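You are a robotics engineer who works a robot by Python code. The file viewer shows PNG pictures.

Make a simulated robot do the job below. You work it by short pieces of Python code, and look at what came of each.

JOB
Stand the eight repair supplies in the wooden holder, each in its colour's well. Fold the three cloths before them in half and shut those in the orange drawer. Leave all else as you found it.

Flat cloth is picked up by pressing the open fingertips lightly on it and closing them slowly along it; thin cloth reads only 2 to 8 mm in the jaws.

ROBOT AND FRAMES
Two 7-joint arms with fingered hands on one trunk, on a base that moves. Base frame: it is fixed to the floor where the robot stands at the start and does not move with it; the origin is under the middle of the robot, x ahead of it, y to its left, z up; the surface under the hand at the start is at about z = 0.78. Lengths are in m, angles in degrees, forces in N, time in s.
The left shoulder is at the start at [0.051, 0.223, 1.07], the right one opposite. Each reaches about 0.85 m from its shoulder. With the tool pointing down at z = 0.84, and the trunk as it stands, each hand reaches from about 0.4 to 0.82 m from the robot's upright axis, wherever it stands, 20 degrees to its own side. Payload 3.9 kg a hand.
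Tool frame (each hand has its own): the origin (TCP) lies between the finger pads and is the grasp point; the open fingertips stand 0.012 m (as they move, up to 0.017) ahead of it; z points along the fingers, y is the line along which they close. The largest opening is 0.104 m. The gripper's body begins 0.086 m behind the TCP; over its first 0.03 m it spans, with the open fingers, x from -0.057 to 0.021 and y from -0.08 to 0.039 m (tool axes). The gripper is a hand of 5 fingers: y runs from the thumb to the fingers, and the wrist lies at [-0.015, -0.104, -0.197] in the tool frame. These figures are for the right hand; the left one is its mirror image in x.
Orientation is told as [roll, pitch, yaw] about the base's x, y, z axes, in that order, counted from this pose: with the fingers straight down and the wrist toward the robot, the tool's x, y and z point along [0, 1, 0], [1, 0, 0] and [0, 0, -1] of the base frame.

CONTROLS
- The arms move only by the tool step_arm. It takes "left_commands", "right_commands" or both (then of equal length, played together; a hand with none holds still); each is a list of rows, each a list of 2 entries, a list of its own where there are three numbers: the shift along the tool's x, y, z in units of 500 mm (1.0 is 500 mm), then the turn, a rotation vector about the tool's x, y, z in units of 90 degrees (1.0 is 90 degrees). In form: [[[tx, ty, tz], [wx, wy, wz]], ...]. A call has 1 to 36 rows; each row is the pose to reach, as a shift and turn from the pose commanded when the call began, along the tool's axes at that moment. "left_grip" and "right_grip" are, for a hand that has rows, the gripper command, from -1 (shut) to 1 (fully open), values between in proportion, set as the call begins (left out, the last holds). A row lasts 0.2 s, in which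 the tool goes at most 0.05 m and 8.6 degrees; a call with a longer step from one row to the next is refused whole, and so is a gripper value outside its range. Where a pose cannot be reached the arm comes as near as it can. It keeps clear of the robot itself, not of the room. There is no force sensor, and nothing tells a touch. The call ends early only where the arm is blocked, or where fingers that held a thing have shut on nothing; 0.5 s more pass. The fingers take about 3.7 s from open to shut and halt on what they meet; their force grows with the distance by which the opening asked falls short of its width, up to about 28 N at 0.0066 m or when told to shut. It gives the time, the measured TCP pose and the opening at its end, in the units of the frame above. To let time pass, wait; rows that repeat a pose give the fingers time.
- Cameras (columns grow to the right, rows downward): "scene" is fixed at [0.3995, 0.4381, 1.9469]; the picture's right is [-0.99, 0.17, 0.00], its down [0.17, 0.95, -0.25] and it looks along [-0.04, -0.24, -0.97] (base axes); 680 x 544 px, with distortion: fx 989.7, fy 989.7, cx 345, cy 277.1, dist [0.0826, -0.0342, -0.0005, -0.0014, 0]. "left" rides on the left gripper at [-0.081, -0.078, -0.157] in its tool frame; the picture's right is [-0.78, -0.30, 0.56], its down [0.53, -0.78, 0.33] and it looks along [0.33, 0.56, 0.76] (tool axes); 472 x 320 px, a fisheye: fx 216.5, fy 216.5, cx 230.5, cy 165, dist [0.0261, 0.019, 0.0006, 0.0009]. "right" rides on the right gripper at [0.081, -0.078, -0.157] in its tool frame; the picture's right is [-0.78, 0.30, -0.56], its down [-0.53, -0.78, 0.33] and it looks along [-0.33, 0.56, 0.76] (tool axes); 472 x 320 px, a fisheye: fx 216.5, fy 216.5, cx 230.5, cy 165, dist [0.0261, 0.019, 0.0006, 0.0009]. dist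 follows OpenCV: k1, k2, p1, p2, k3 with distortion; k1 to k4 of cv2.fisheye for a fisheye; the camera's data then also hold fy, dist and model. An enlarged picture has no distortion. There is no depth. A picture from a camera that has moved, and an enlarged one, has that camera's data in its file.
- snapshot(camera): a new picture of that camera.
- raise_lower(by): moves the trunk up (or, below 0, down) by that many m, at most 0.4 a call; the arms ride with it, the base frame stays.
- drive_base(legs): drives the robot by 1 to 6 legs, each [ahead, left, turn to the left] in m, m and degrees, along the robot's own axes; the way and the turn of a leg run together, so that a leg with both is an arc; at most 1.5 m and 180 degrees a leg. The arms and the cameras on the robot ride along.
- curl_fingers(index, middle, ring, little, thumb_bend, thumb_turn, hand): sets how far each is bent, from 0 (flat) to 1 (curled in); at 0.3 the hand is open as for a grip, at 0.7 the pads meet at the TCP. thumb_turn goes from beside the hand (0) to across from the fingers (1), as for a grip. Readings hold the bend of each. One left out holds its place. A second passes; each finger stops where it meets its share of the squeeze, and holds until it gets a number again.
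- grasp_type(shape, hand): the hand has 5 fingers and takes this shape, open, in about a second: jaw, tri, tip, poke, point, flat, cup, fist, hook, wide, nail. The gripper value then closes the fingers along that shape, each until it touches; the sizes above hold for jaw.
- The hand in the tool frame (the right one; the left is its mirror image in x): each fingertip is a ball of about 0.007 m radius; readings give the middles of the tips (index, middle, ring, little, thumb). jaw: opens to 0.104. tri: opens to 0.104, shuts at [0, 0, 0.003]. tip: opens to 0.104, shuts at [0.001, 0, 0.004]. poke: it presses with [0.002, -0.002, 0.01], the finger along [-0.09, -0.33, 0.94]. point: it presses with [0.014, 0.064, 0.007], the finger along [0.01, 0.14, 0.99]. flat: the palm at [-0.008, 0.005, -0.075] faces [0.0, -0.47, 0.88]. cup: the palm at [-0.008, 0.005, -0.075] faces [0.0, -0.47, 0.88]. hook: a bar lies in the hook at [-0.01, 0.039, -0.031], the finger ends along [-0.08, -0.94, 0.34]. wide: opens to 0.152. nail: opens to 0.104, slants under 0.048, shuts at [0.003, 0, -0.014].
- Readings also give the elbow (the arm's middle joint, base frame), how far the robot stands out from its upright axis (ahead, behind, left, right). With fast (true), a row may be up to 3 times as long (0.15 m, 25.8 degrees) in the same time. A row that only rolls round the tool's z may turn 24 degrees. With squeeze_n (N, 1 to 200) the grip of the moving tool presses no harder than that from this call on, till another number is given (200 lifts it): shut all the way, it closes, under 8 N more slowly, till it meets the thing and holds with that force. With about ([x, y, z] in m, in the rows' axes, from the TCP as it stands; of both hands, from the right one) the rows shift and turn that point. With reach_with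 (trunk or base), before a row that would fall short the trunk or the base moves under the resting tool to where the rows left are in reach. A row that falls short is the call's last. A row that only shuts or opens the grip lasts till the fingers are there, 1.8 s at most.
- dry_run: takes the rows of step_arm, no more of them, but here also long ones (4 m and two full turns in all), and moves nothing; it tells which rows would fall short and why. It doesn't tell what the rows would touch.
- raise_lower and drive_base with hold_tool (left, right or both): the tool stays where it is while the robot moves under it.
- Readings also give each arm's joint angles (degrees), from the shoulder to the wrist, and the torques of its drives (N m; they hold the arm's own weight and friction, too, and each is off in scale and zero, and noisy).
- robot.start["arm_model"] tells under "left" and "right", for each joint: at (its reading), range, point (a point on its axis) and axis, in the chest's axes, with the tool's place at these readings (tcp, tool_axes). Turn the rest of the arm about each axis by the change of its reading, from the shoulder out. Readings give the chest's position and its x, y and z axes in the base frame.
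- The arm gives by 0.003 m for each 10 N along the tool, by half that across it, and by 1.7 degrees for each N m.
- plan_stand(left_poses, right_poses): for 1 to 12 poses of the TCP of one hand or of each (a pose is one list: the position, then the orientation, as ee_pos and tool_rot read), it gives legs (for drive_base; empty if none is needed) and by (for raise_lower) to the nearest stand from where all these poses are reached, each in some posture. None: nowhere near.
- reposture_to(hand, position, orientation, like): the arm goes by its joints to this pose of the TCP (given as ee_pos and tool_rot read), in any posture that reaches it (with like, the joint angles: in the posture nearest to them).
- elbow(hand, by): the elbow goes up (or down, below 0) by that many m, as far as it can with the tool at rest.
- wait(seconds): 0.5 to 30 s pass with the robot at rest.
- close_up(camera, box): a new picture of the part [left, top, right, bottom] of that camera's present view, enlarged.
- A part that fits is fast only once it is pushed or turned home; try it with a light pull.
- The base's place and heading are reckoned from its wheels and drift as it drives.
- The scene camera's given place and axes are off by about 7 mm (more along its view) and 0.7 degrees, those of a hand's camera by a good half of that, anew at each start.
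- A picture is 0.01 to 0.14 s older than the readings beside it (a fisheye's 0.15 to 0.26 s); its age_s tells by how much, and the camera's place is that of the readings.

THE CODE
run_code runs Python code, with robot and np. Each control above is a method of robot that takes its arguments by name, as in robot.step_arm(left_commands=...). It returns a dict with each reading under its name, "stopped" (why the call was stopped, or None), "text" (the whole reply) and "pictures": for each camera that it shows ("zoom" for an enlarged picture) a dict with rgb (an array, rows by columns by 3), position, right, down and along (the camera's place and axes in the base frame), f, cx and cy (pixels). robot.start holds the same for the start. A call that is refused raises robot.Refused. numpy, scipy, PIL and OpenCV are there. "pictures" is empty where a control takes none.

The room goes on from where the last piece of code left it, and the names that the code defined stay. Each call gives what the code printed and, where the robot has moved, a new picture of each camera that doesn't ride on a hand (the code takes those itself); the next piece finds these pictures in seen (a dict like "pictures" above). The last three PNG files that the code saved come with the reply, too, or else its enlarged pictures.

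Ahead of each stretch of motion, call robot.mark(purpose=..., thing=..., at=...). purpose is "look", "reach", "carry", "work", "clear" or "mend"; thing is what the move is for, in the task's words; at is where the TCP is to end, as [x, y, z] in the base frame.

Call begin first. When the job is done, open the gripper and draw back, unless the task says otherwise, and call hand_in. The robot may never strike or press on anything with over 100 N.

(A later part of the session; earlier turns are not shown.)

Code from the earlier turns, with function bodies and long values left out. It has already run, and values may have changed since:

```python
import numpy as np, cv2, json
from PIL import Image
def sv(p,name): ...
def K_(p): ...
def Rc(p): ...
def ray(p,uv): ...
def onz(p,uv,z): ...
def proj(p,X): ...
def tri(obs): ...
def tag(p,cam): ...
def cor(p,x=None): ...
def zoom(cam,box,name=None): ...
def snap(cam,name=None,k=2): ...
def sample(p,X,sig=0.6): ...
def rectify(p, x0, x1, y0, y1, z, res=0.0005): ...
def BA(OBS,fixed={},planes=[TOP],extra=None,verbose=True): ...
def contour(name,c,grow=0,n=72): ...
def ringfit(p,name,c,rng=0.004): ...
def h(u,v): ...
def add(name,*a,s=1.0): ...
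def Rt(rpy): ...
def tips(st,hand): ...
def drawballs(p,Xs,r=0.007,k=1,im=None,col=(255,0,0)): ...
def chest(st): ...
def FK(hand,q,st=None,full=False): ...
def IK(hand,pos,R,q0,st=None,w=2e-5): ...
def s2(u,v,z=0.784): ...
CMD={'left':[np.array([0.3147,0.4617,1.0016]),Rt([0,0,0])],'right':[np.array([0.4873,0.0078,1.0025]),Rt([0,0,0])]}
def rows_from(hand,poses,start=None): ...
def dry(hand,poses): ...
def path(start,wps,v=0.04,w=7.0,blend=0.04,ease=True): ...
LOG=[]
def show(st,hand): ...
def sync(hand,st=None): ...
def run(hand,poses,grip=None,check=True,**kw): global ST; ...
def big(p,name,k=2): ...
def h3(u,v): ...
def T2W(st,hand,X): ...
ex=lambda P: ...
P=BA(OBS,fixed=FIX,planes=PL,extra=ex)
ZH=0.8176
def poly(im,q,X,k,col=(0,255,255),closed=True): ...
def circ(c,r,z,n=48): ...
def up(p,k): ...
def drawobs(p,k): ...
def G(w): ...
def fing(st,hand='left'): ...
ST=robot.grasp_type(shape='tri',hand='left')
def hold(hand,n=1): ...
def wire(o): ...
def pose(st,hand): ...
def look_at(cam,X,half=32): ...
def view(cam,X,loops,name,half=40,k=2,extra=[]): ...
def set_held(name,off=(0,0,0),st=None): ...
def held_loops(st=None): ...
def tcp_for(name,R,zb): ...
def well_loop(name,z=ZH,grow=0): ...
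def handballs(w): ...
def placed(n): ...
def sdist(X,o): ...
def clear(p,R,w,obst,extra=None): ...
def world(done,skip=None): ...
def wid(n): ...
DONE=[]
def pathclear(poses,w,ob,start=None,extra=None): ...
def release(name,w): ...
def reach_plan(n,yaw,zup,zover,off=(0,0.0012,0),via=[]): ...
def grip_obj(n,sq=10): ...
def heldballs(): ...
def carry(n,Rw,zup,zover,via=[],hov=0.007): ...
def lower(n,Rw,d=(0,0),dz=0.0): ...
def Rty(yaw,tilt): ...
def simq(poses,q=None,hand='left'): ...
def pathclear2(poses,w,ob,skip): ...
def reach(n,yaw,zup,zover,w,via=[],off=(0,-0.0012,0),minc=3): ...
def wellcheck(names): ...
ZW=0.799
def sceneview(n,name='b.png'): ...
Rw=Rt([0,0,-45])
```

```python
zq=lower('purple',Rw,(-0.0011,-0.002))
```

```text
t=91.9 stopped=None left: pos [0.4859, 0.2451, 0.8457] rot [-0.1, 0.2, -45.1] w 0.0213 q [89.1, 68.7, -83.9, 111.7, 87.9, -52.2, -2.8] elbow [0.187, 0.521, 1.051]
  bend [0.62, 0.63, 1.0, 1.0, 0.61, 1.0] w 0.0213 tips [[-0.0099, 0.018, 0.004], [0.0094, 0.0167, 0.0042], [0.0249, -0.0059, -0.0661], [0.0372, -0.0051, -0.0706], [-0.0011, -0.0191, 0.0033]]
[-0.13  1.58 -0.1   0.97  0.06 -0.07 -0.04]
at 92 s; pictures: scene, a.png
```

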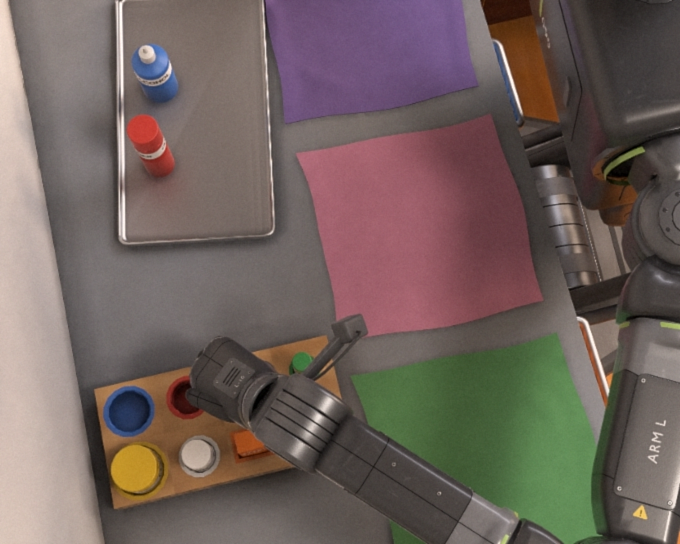

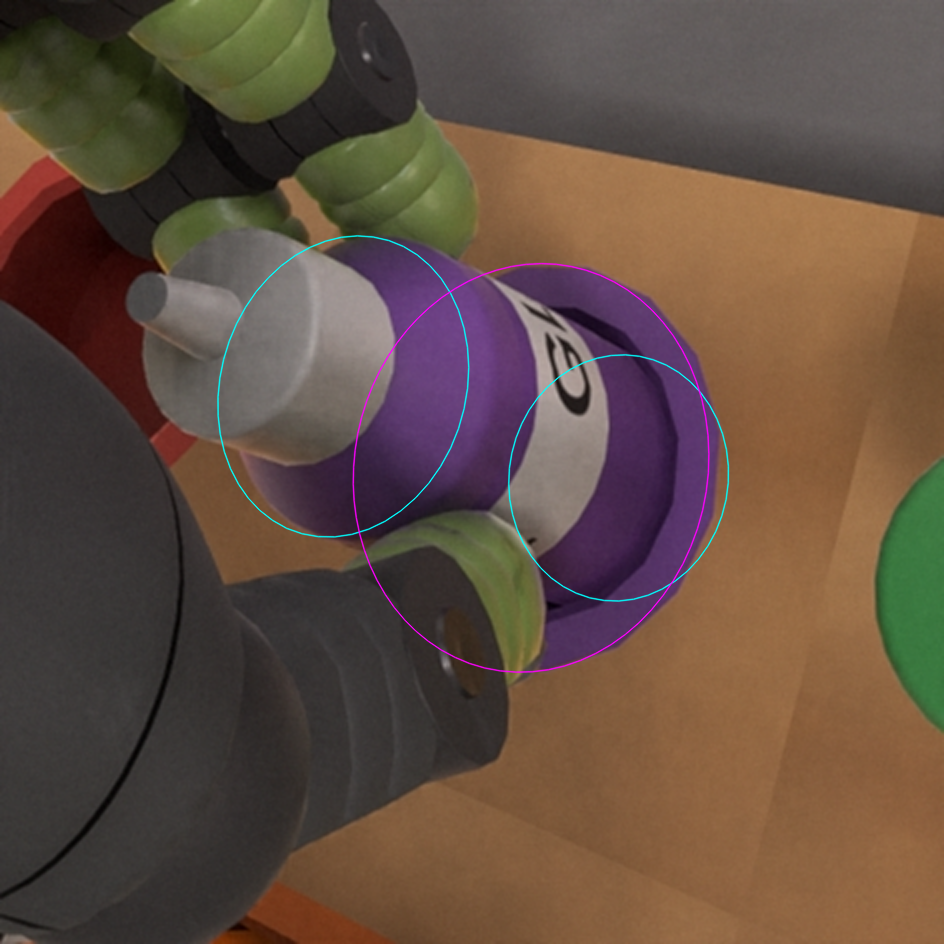

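```python
release('purple',0.038)
reach('blue',-40,0.92,0.93,0.06,via=[((0.49,-0.04,0.94),Rt([0,0,-42]),0.045)])
zq=grip_obj('blue',12)
```

```text
t=93.6 stopped=None left: pos [0.4858, 0.2449, 0.8456] rot [-0.1, 0.2, -45.1] w 0.0378 q [89.1, 68.7, -83.9, 111.7, 87.8, -52.1, -2.8] elbow [0.187, 0.521, 1.051]
18 [ 0.5372 -0.1525  0.849 ] (19, 'orange') (22, 'purple')
elbow min z 1.0538786287218214 [0.3791 0.216  1.0549]
t=97.6 stopped=None left: pos [0.5368, -0.1531, 0.8487] rot [0.1, 0.1, -40.1] w 0.058 q [95.8, 2.7, -90.9, 79.9, 63.0, -60.0, 44.2] elbow [0.379, 0.218, 1.056]
t=100.0 stopped=None left: pos [0.5368, -0.153, 0.8488] rot [0.1, 0.1, -40.1] w 0.0374 q [95.8, 2.7, -90.8, 79.9, 63.0, -60.1, 44.1] elbow [0.379, 0.219, 1.056]
  bend [0.56, 0.56, 1.0, 1.0, 0.55, 1.0] w 0.0374 tips [[-0.0088, 0.025, 0.0043], [0.0089, 0.0241, 0.0038], [0.0244, -0.0052, -0.0639], [0.0378, -0.0071, -0.0695], [0.0001, -0.0273, 0.0028]]
at 100 s; pictures: scene, a.png
```

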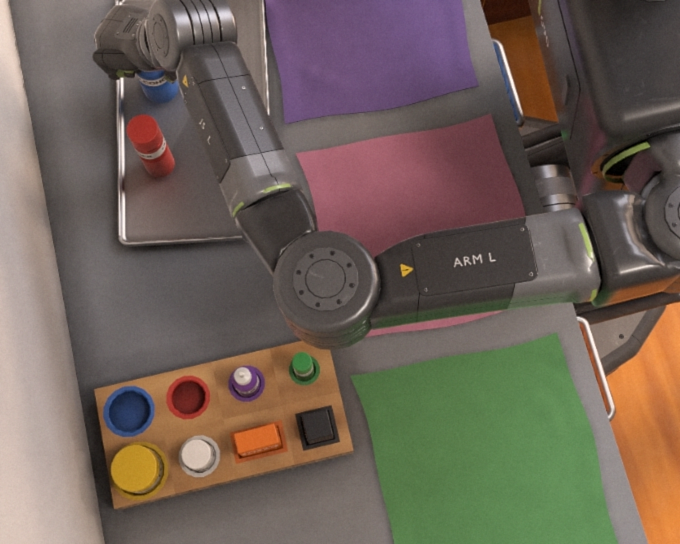

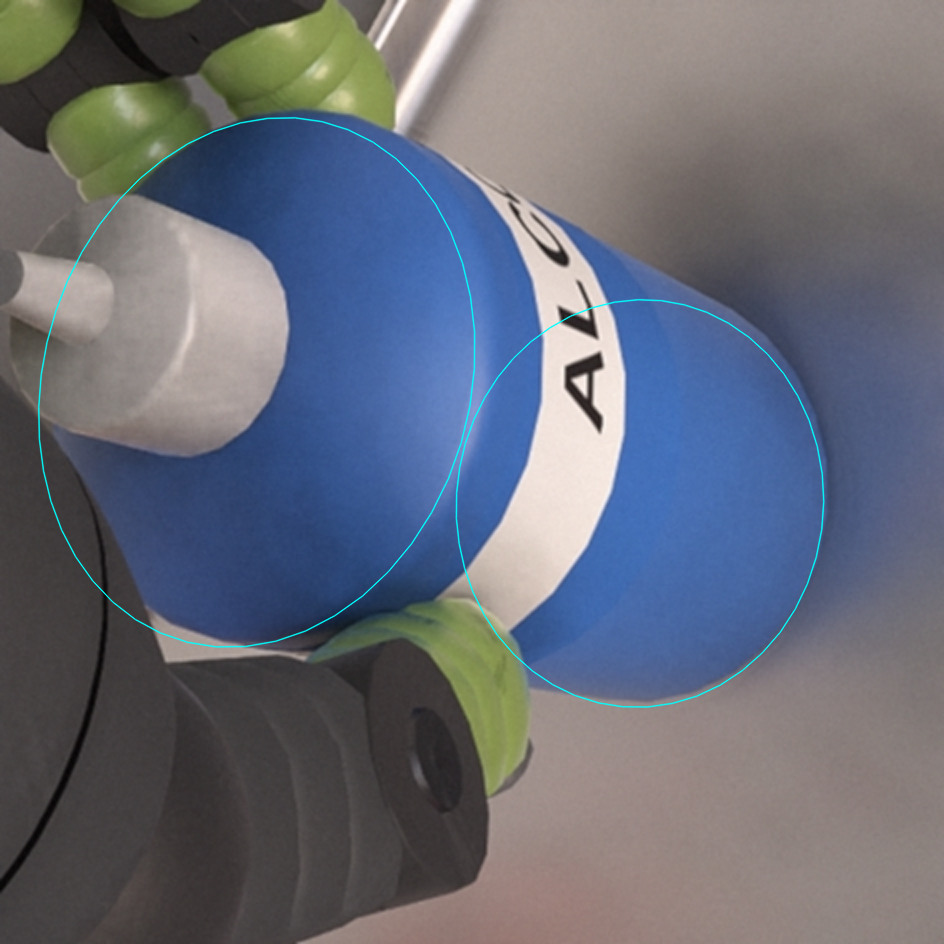

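```python
set_held('blue',(-0.0007,0.0005,0)); Rw=Rt([0,0,52])
print(dry('left',[(np.array([0.48,-0.05,0.92]),Rt([0,0,-20])),(np.array([0.58,0.17,0.92]),Rt([0,0,42])),(tcp_for('blue',Rw,ZW),Rw)]).split('\n')[0])
zq=carry('blue',Rw,0.905,0.912,via=[((0.478,-0.07,0.925),Rt([0,0,-25]),0.04),((0.58,0.17,0.925),Rt([0,0,42]),0.042)])
zy=wellcheck(['blue','red','white'])
zs=sceneview('blue')
```

```text
every row is in reach
21 [0.6211 0.2547 0.8869] (13, 'wall')
t=104.5 stopped=None left: pos [0.6214, 0.2543, 0.8872] rot [-0.1, 0.0, 51.9] w 0.0372 q [102.5, 35.5, -93.7, 84.5, 57.1, -95.5, 99.3] elbow [0.328, 0.397, 1.089]
  bend [0.56, 0.56, 1.0, 1.0, 0.55, 1.0] w 0.0372 tips [[-0.0088, 0.025, 0.0043], [0.0081, 0.0252, 0.0038], [0.0251, -0.0047, -0.065], [0.0373, -0.0043, -0.0713], [0.0001, -0.0275, 0.0024]]
blue (array([1.3123, 1.4806]), np.float64(-1.8), np.float64(0.69), np.int64(32))
red (array([ 0.6555, -2.2481]), np.float64(-2.9), np.float64(0.61), np.int64(53))
white (array([-0.5995,  3.6339]), np.float64(1.3), np.float64(0.75), np.int64(56))
at 105 s; pictures: scene, a.png, b.png
```

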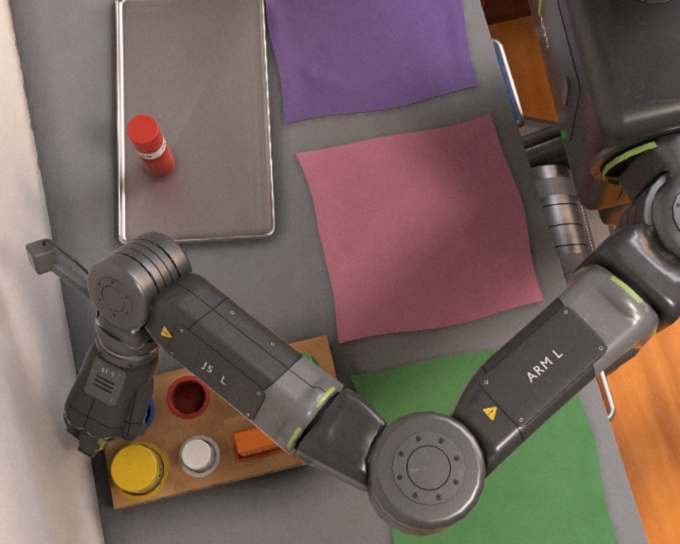

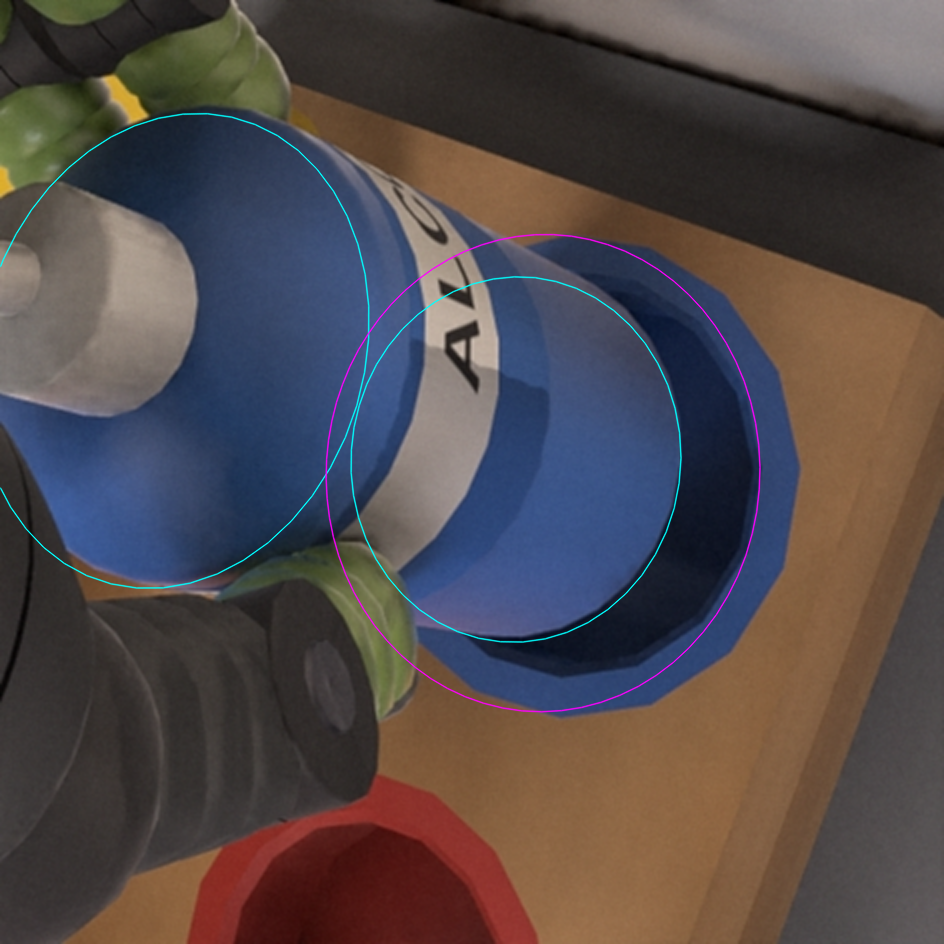

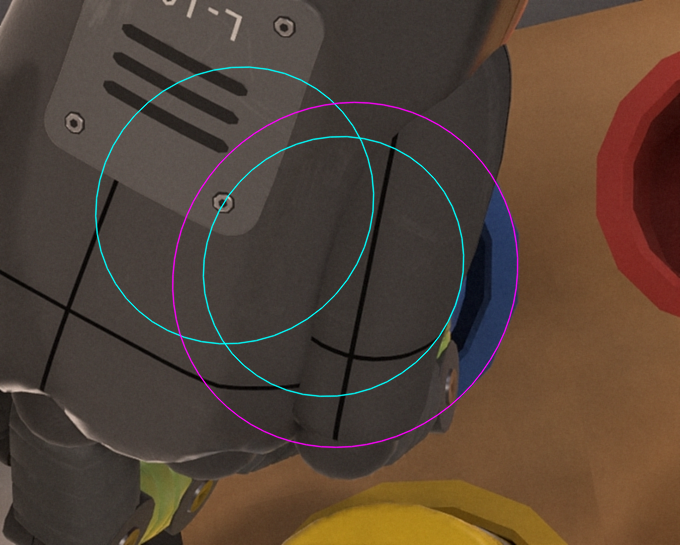

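```python
zy=zoom('left',[210,170,350,320])
for p in (zy,zq):
  for n in('blue','red'):
    r=ringfit(p,n,P[n]+[0.001,-0.004,0],rng=0.003); print(n,None if r is None else ((r[1]-P[n])[:2]*1000,np.round(r[2]*1000,1),round(r[3],2),r[4]))
print(onz(cor(zq),h(927,305),ZH)-P['A'], proj(cor(zq),P['A'])*2)
im=up(zq,2); d=np.array([0.0012,-0.0043,0])
poly(im,cor(zq),well_loop('blue')+d,2,(255,0,255))
for l in held_loops(): poly(im,cor(zq),l,2)
Image.fromarray(im).save('a.png')
```

```text
blue (array([ 1.6871, -4.1462]), np.float64(-0.3), np.float64(0.1), np.int64(49))
red (array([ 2.9275, -4.1195]), np.float64(-0.4), np.float64(0.1), np.int64(61))
blue (array([ 1.6439, -4.2837]), np.float64(-0.3), np.float64(0.1), np.int64(48))
red None
[ 0.0021 -0.0033  0.0001] [891.2233 309.8116]
at 105 s; pictures: a.png
```

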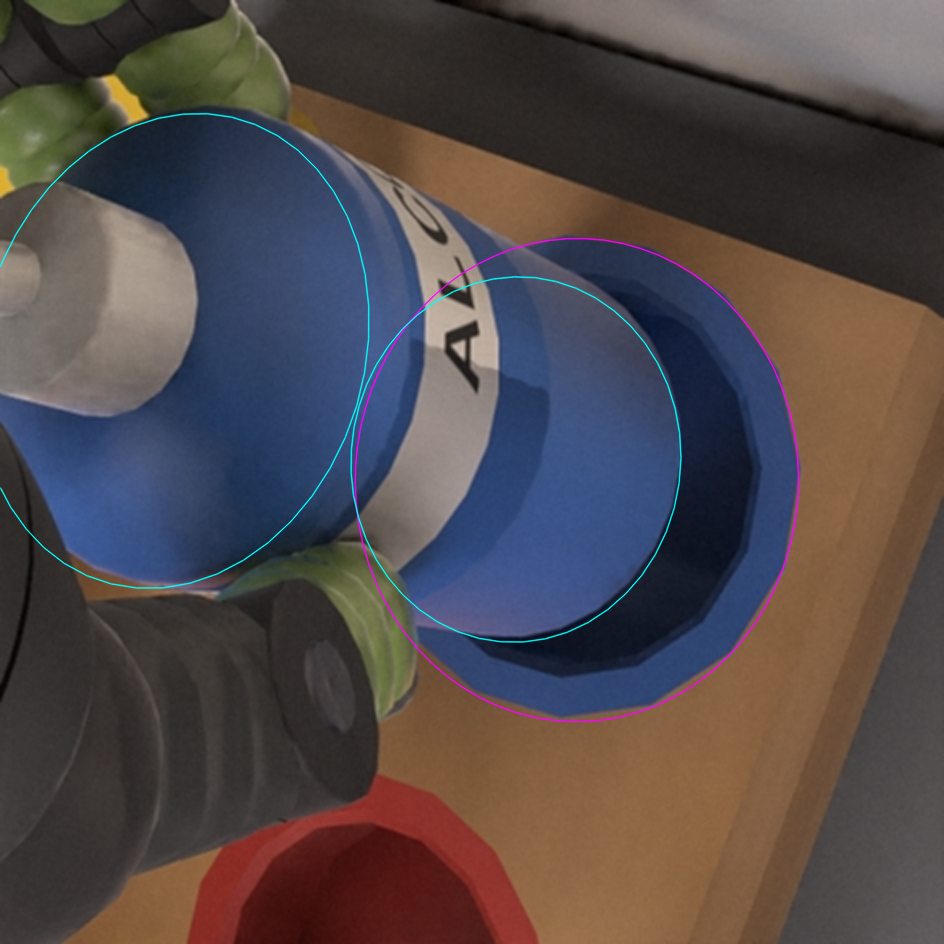

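```python
def lower(n,Rw,d=(0,0),dz=0.0):
    td=tcp_for(n,Rw,ZW+dz)+np.r_[d,0]; t0=LOG[-1]['left_joint torques']
    p0=CMD['left'][0]
    run('left',path(CMD['left'],[(np.r_[td[:2],p0[2]-0.002],Rw,0.003),(td,Rw)],v=0.007)); fing(ST); print(td,np.array(ST['left_joint torques'])-t0)
    return view('left',P[n]+[0,0,0.012],held_loops(),'a.png',half=56,extra=[well_loop(n)])
zq=lower('blue',Rw,(0.0011,-0.0041))
```

```text
t=106.3 stopped=None left: pos [0.6223, 0.2504, 0.8619] rot [-0.1, -0.1, 51.9] w 0.0372 q [99.8, 34.9, -94.2, 84.1, 55.3, -94.0, 100.9] elbow [0.331, 0.394, 1.076]
  bend [0.56, 0.56, 1.0, 1.0, 0.55, 1.0] w 0.0372 tips [[-0.0088, 0.025, 0.0043], [0.0081, 0.0252, 0.0038], [0.0251, -0.0047, -0.065], [0.0373, -0.0043, -0.0713], [0.0004, -0.027, 0.0035]]
[0.6222 0.2506 0.8613] [-0.13 -1.29  0.08 -0.01  0.16  0.12  0.01]
at 106 s; pictures: scene, a.png
```

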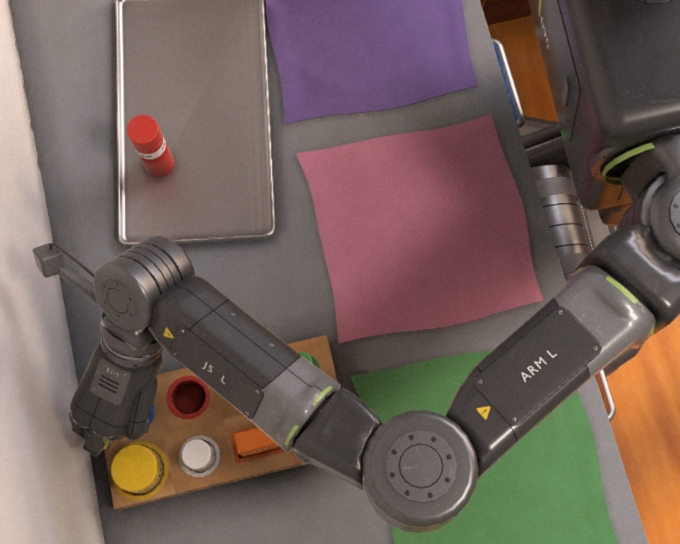

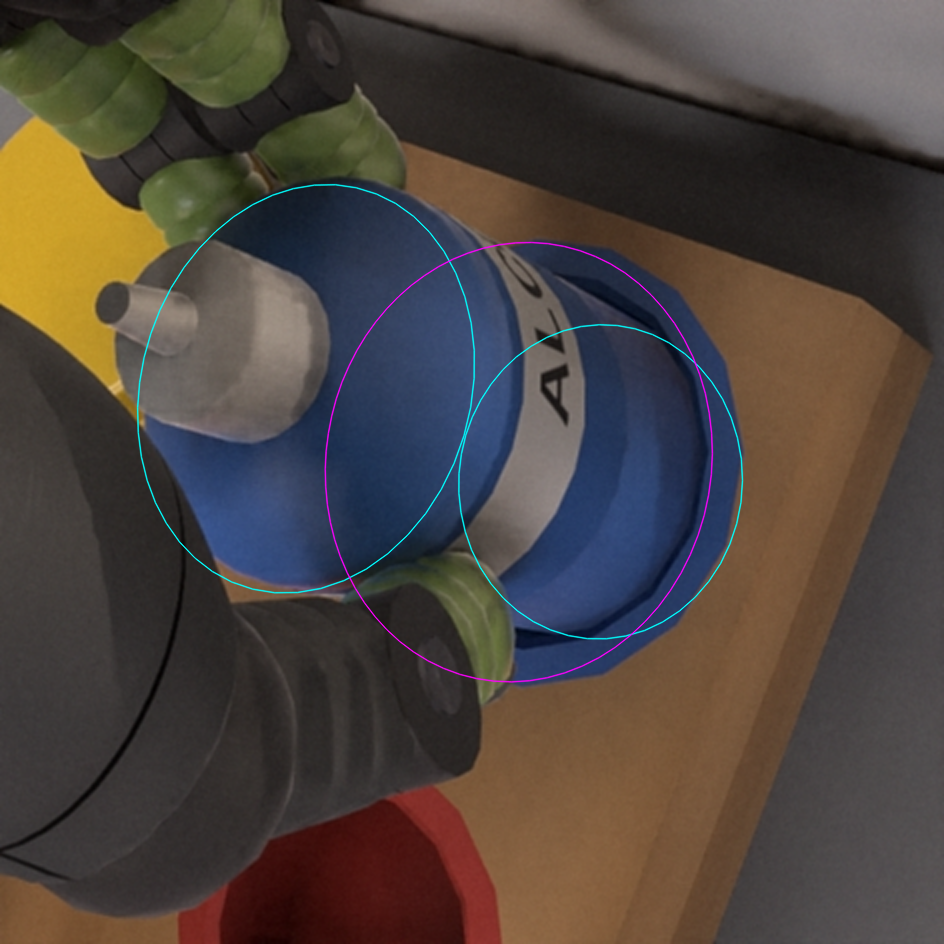

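```python
release('blue',0.052)
reach('red',-45,0.938,0.935,0.052,via=[((0.58,0.17,0.95),Rt([0,0,35]),0.045)])
zq=grip_obj('red',12)
```

```text
t=107.8 stopped=None left: pos [0.6225, 0.2506, 0.8619] rot [-0.2, 0.0, 51.9] w 0.0515 q [99.8, 34.9, -94.2, 84.1, 55.3, -93.9, 100.8] elbow [0.331, 0.394, 1.076]
21 [ 0.5522 -0.0497  0.88  ] (11, 'wall') (14, 'wall')
elbow min z 1.0625559738937453 [0.3672 0.3119 1.0626]
t=112.5 stopped=None left: pos [0.5517, -0.0496, 0.8805] rot [0.1, 0.2, -45.0] w 0.0517 q [96.7, 19.5, -86.4, 89.9, 71.4, -60.1, 29.5] elbow [0.366, 0.314, 1.064]
t=114.2 stopped=None left: pos [0.552, -0.0494, 0.8801] rot [0.1, 0.3, -45.0] w 0.0302 q [96.7, 19.5, -86.4, 89.8, 71.4, -60.1, 29.4] elbow [0.366, 0.314, 1.064]
  bend [0.59, 0.6, 0.98, 0.99, 0.57, 1.0] w 0.0302 tips [[-0.0094, 0.0212, 0.0044], [0.009, 0.0195, 0.0033], [0.0257, -0.0072, -0.0601], [0.0362, -0.0077, -0.0661], [0.0001, -0.0239, 0.003]]
at 114 s; pictures: scene, a.png
```

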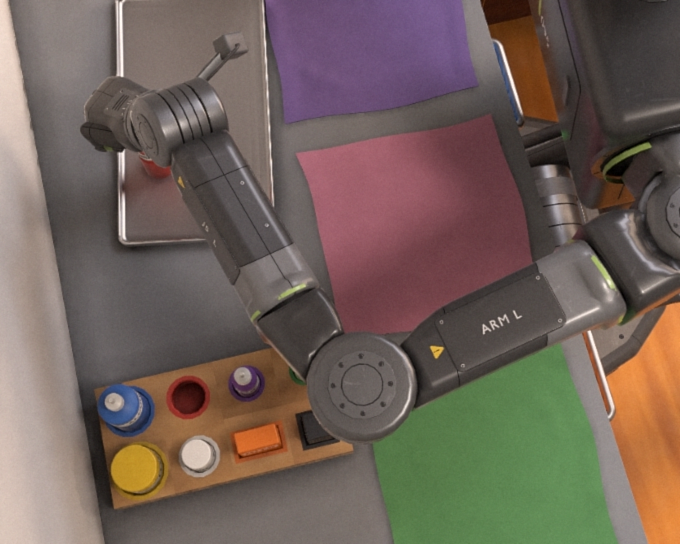

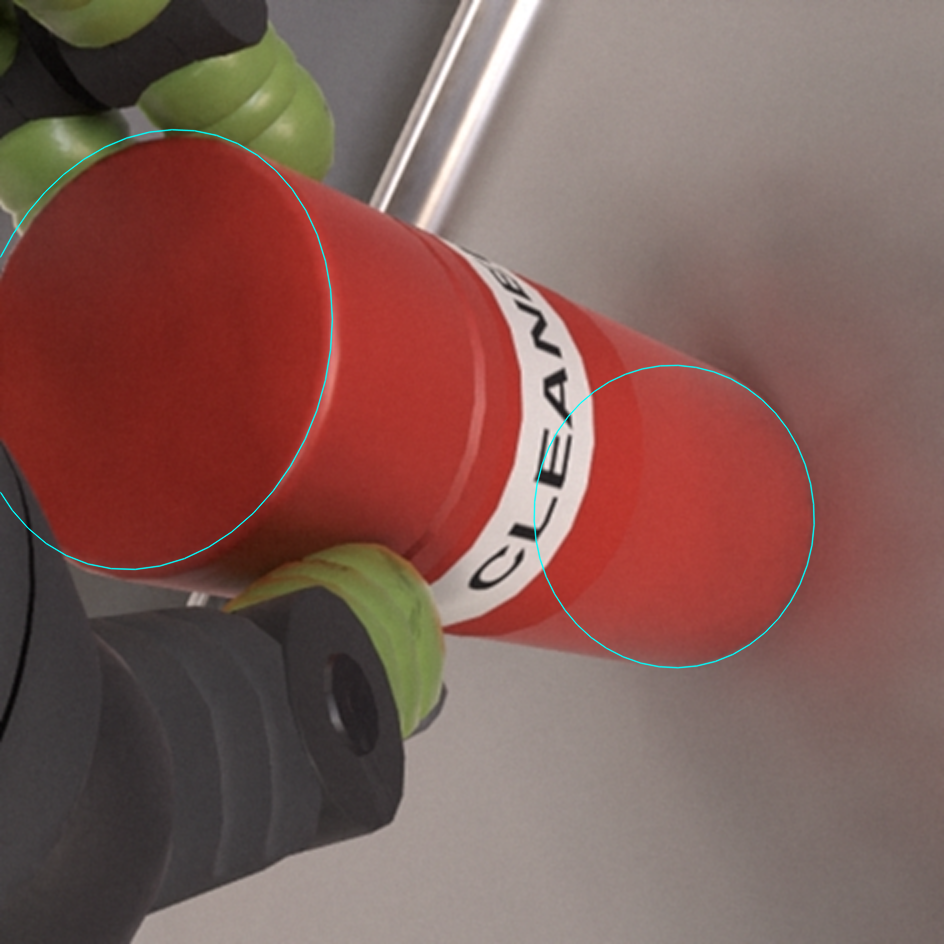

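```python
set_held('red',(0,-0.0002,0)); Rw=Rt([0,0,-55])
zq=carry('red',Rw,0.935,0.94)
zy=wellcheck(['red','purple','green'])
zs=sceneview('red')
```

```text
13 [0.5538 0.2502 0.9182] (29, 'blue')
t=118.0 stopped=None left: pos [0.5538, 0.2495, 0.9184] rot [0.0, 0.0, -55.0] w 0.0291 q [93.8, 57.3, -75.4, 90.6, 102.1, -66.6, -23.9] elbow [0.244, 0.488, 1.06]
  bend [0.6, 0.6, 1.0, 1.0, 0.57, 1.0] w 0.0291 tips [[-0.0091, 0.0203, 0.0038], [0.0088, 0.0203, 0.0036], [0.0249, -0.0051, -0.0658], [0.0373, -0.0056, -0.0703], [0.0001, -0.0239, 0.003]]
red (array([ 0.4604, -1.4903]), np.float64(-0.1), np.float64(0.1), np.int64(49))
purple (array([ 0.7612, -1.5486]), np.float64(-0.2), np.float64(0.1), np.int64(58))
green (array([ 0.9892, -1.5907]), np.float64(-0.0), np.float64(0.07), np.int64(42))
at 118 s; pictures: scene, a.png, b.png
```

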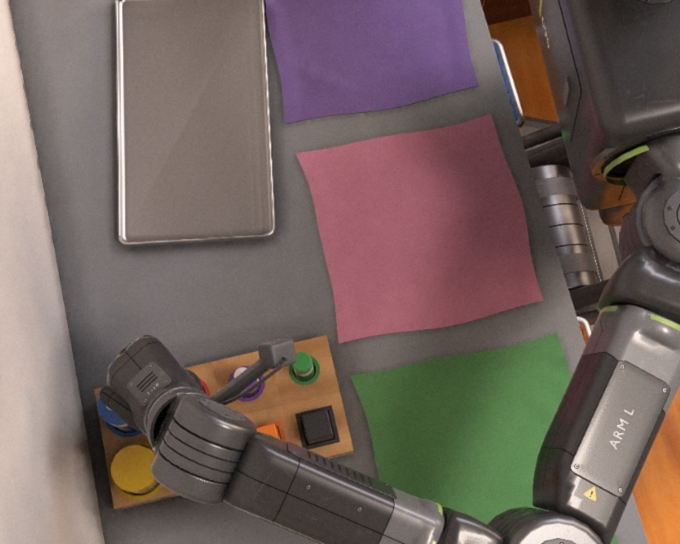

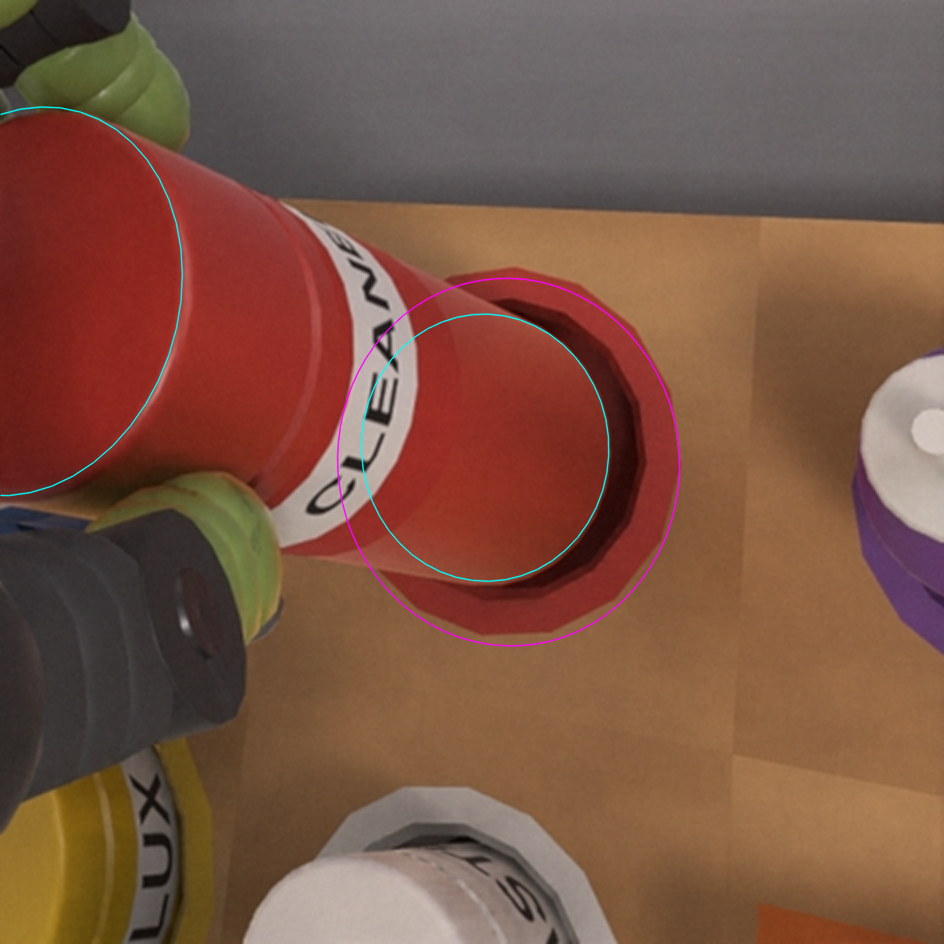

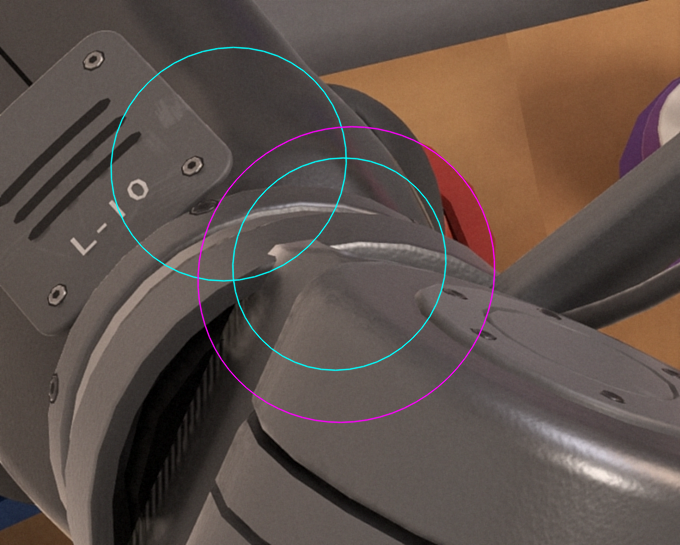

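```python
zq=lower('red',Rw,(0.0006,-0.0014))
```

```text
t=119.5 stopped=None left: pos [0.5546, 0.2489, 0.8924] rot [0.0, 0.0, -55.0] w 0.0289 q [90.8, 57.4, -75.8, 90.9, 100.8, -63.8, -24.8] elbow [0.242, 0.489, 1.05]
  bend [0.6, 0.6, 1.0, 1.0, 0.57, 1.0] w 0.0289 tips [[-0.0091, 0.0203, 0.0038], [0.0088, 0.0203, 0.0036], [0.0247, -0.0046, -0.0647], [0.0373, -0.0056, -0.0703], [0.0001, -0.0239, 0.003]]
[0.5544 0.2488 0.8926] [-0.04  1.63  0.13  0.23 -0.05  0.08 -0.04]
at 120 s; pictures: scene, a.png
```

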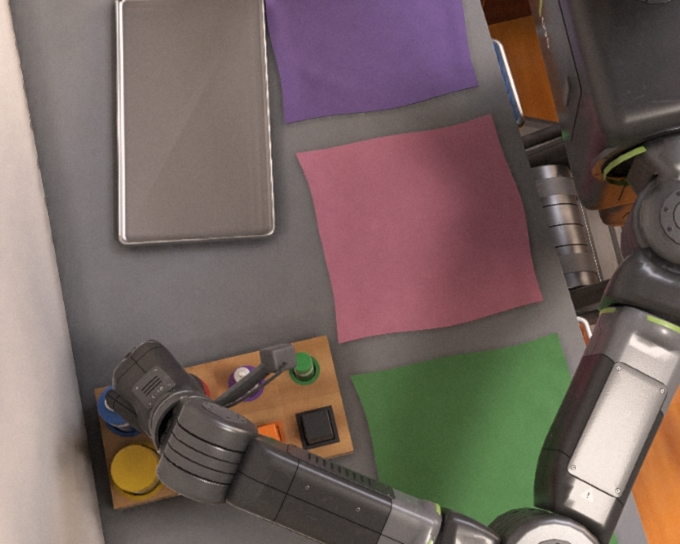

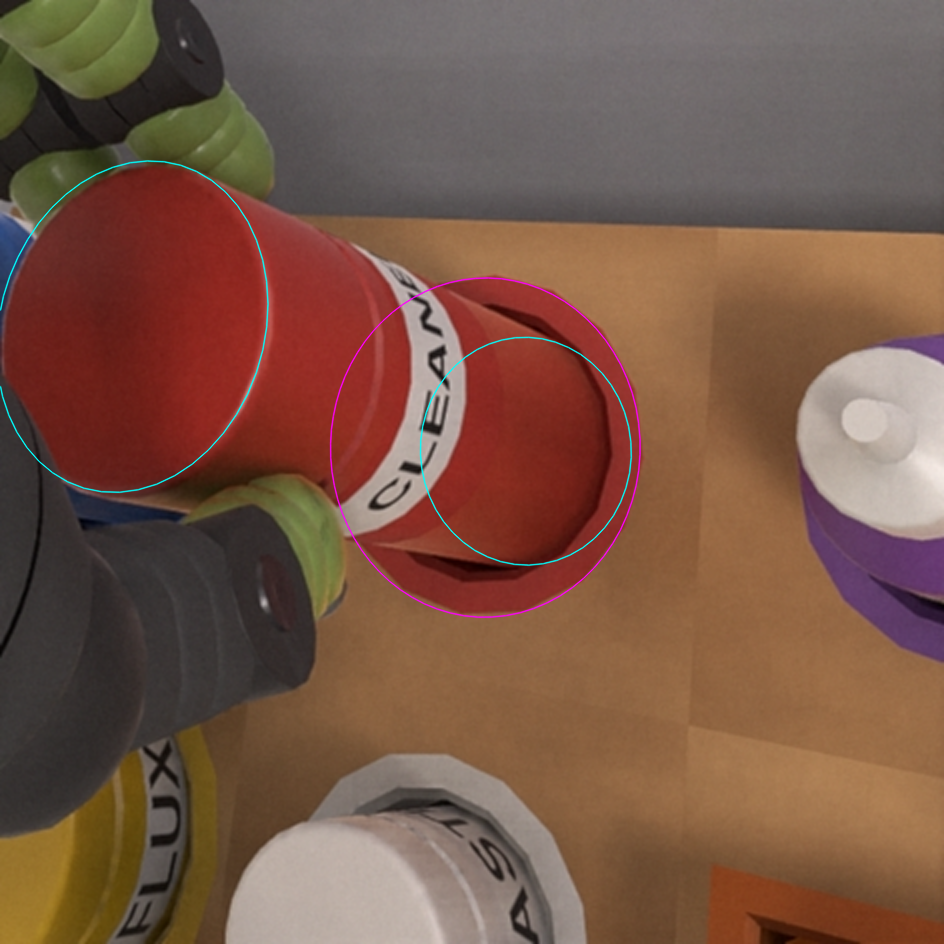

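```python
release('red',0.046)
p0,R0_=CMD['left']
pl=path(CMD['left'],[(np.r_[p0[:2],0.945],R0_,0.025),((0.48,0.22,0.975),Rt([0,0,-10]))],v=0.04)
print(pathclear2(pl,0.046,world(DONE),2))
robot.mark(purpose='clear',thing='red repair supply',at=[0.48,0.22,0.975])
run('left',pl)
zc1=zoom('left',[130,100,400,320],'a.png')
Sb=snap('scene')
robot.mark(purpose='reach',thing='orange drawer',at=[-0.07,0.30,0.975])
ST=robot.drive_base(legs=[[-0.55,0.08,0]]); LOG.append(ST); print(ST['text'])
L2=snap('left','b.png'); R2=snap('right','c.png')
```

```text
t=121.2 stopped=None left: pos [0.5546, 0.2485, 0.8926] rot [0.0, 0.0, -55.0] w 0.045 q [90.8, 57.4, -75.8, 90.9, 100.8, -63.8, -24.7] elbow [0.243, 0.489, 1.05]
(12, 'red')
t=123.9 stopped=None left: pos [0.4802, 0.2193, 0.9746] rot [0.2, -0.2, -10.1] w 0.0452 q [107.2, 61.6, -79.8, 121.4, 74.4, -79.3, 50.8] elbow [0.221, 0.502, 1.1]
time: 127.6
left_ee_pos: [-0.0781, 0.3113, 0.9755]
left_tool_rot: [0.2, -0.1, -8.9]
left_gripper_width: 0.0452
left_shape: tri
left_bend: [0.52, 0.52, 0.95, 0.96, 0.52, 1.0]
left_fingertips: [[-0.0096, 0.03, 0.0041], [0.0094, 0.0301, 0.0043], [0.0251, -0.0071, -0.0546], [0.036, -0.0085, -0.0622], [0.0006, -0.0315, 0.003]]
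left_joint angles: [107.2, 61.6, -79.8, 121.3, 74.5, -79.4, 50.9]
left_joint torques: [10.52, -1.85, 7.09, -1.58, -0.7, 0.51, -0.06]
left_elbow: [-0.342, 0.588, 1.1]
right_ee_pos: [-0.0235, -0.3685, 1.0005]
right_tool_rot: [-0.1, 0.3, 6.1]
right_gripper_width: 0.1037
right_shape: jaw
right_bend: [0.3, 0.3, 0.3, 0.3, 0.3, 0.97]
right_fingertips: [[0.0063, 0.0581, 0.0032], [-0.0105, 0.0587, 0.0037], [-0.0279, 0.0586, 0.0005], [-0.0437, 0.0565, -0.0189], [0.0, -0.0589, 0.0024]]
right_joint angles: [105.3, 77.1, -75.0, 91.6, -94.1, 75.7, -170.3]
right_joint torques: [10.07, -2.72, 7.58, -0.65, -0.21, -1.0, 0.0]
right_elbow: [-0.4, -0.453, 1.086]
trunk travel left (down, up): [-0.192, 0.2]
robot x, y, heading: [-0.552, 0.0825, 1.2]
stands out: [0.6, 0.42, 0.57, 0.6]
chest position: [-0.5408, 0.0815, 1.0745]
chest axes: [[0.9895, 0.0203, -0.1433], [-0.0204, 0.9998, 0.0006], [0.1433, 0.0023, 0.9897]]
at 128 s; pictures: scene, a.png, b.png, c.png
```

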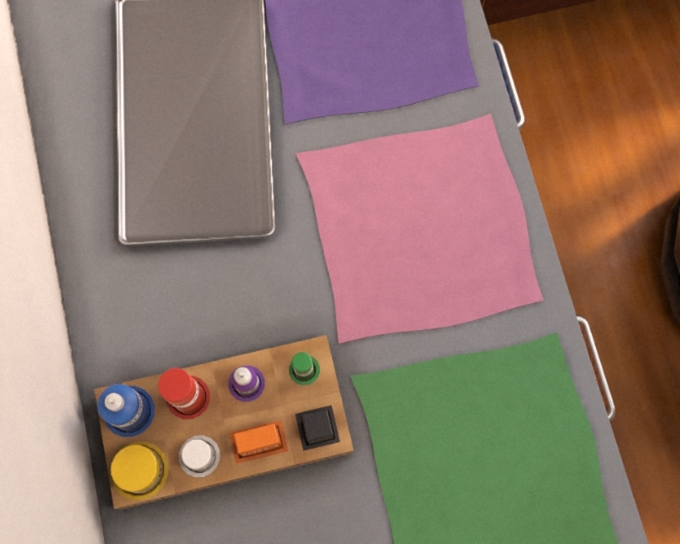

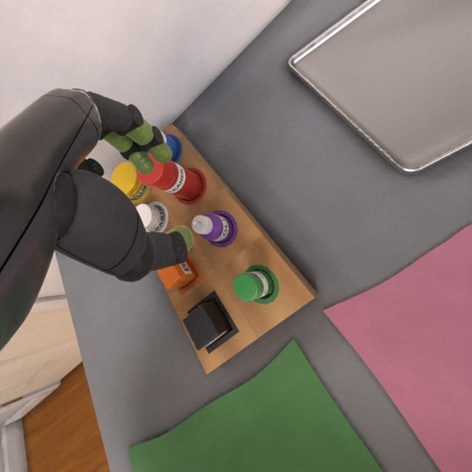

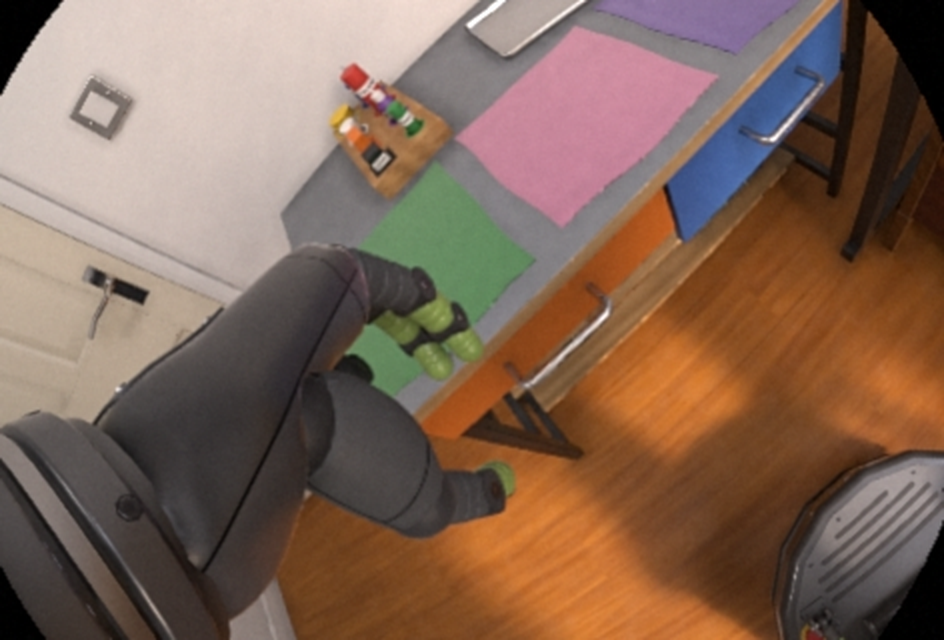

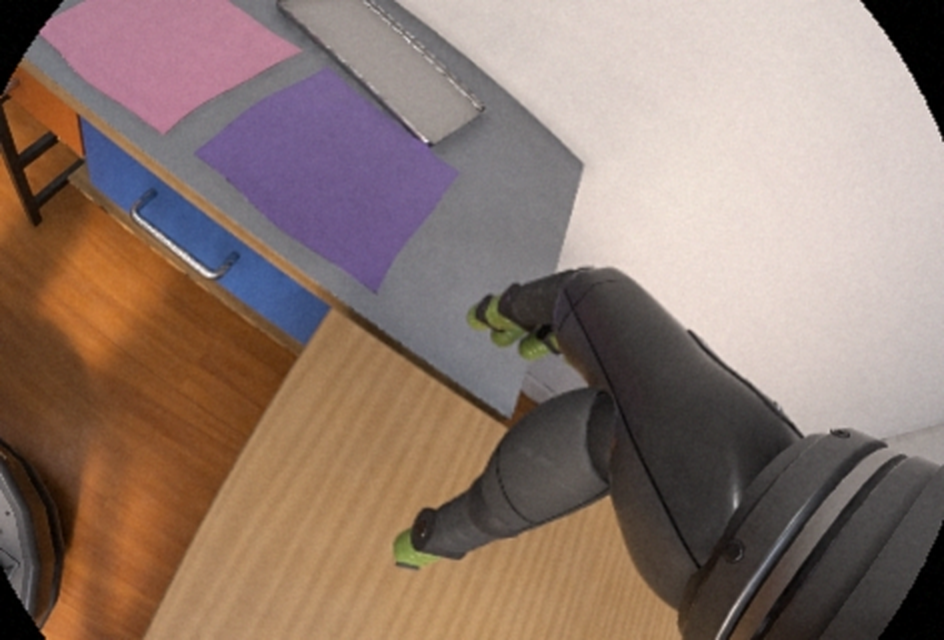

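```python
zd1=zoom('left',[195,75,365,245]); big(zd1,'a.png',3)
zd2=zoom('left',[215,0,385,150]); big(zd2,'b.png',2)
zd3=zoom('right',[60,20,240,190]); big(zd3,'c.png',2)
S1=snap('scene')
```

```text
at 128 s; pictures: a.png, b.png, c.png
```

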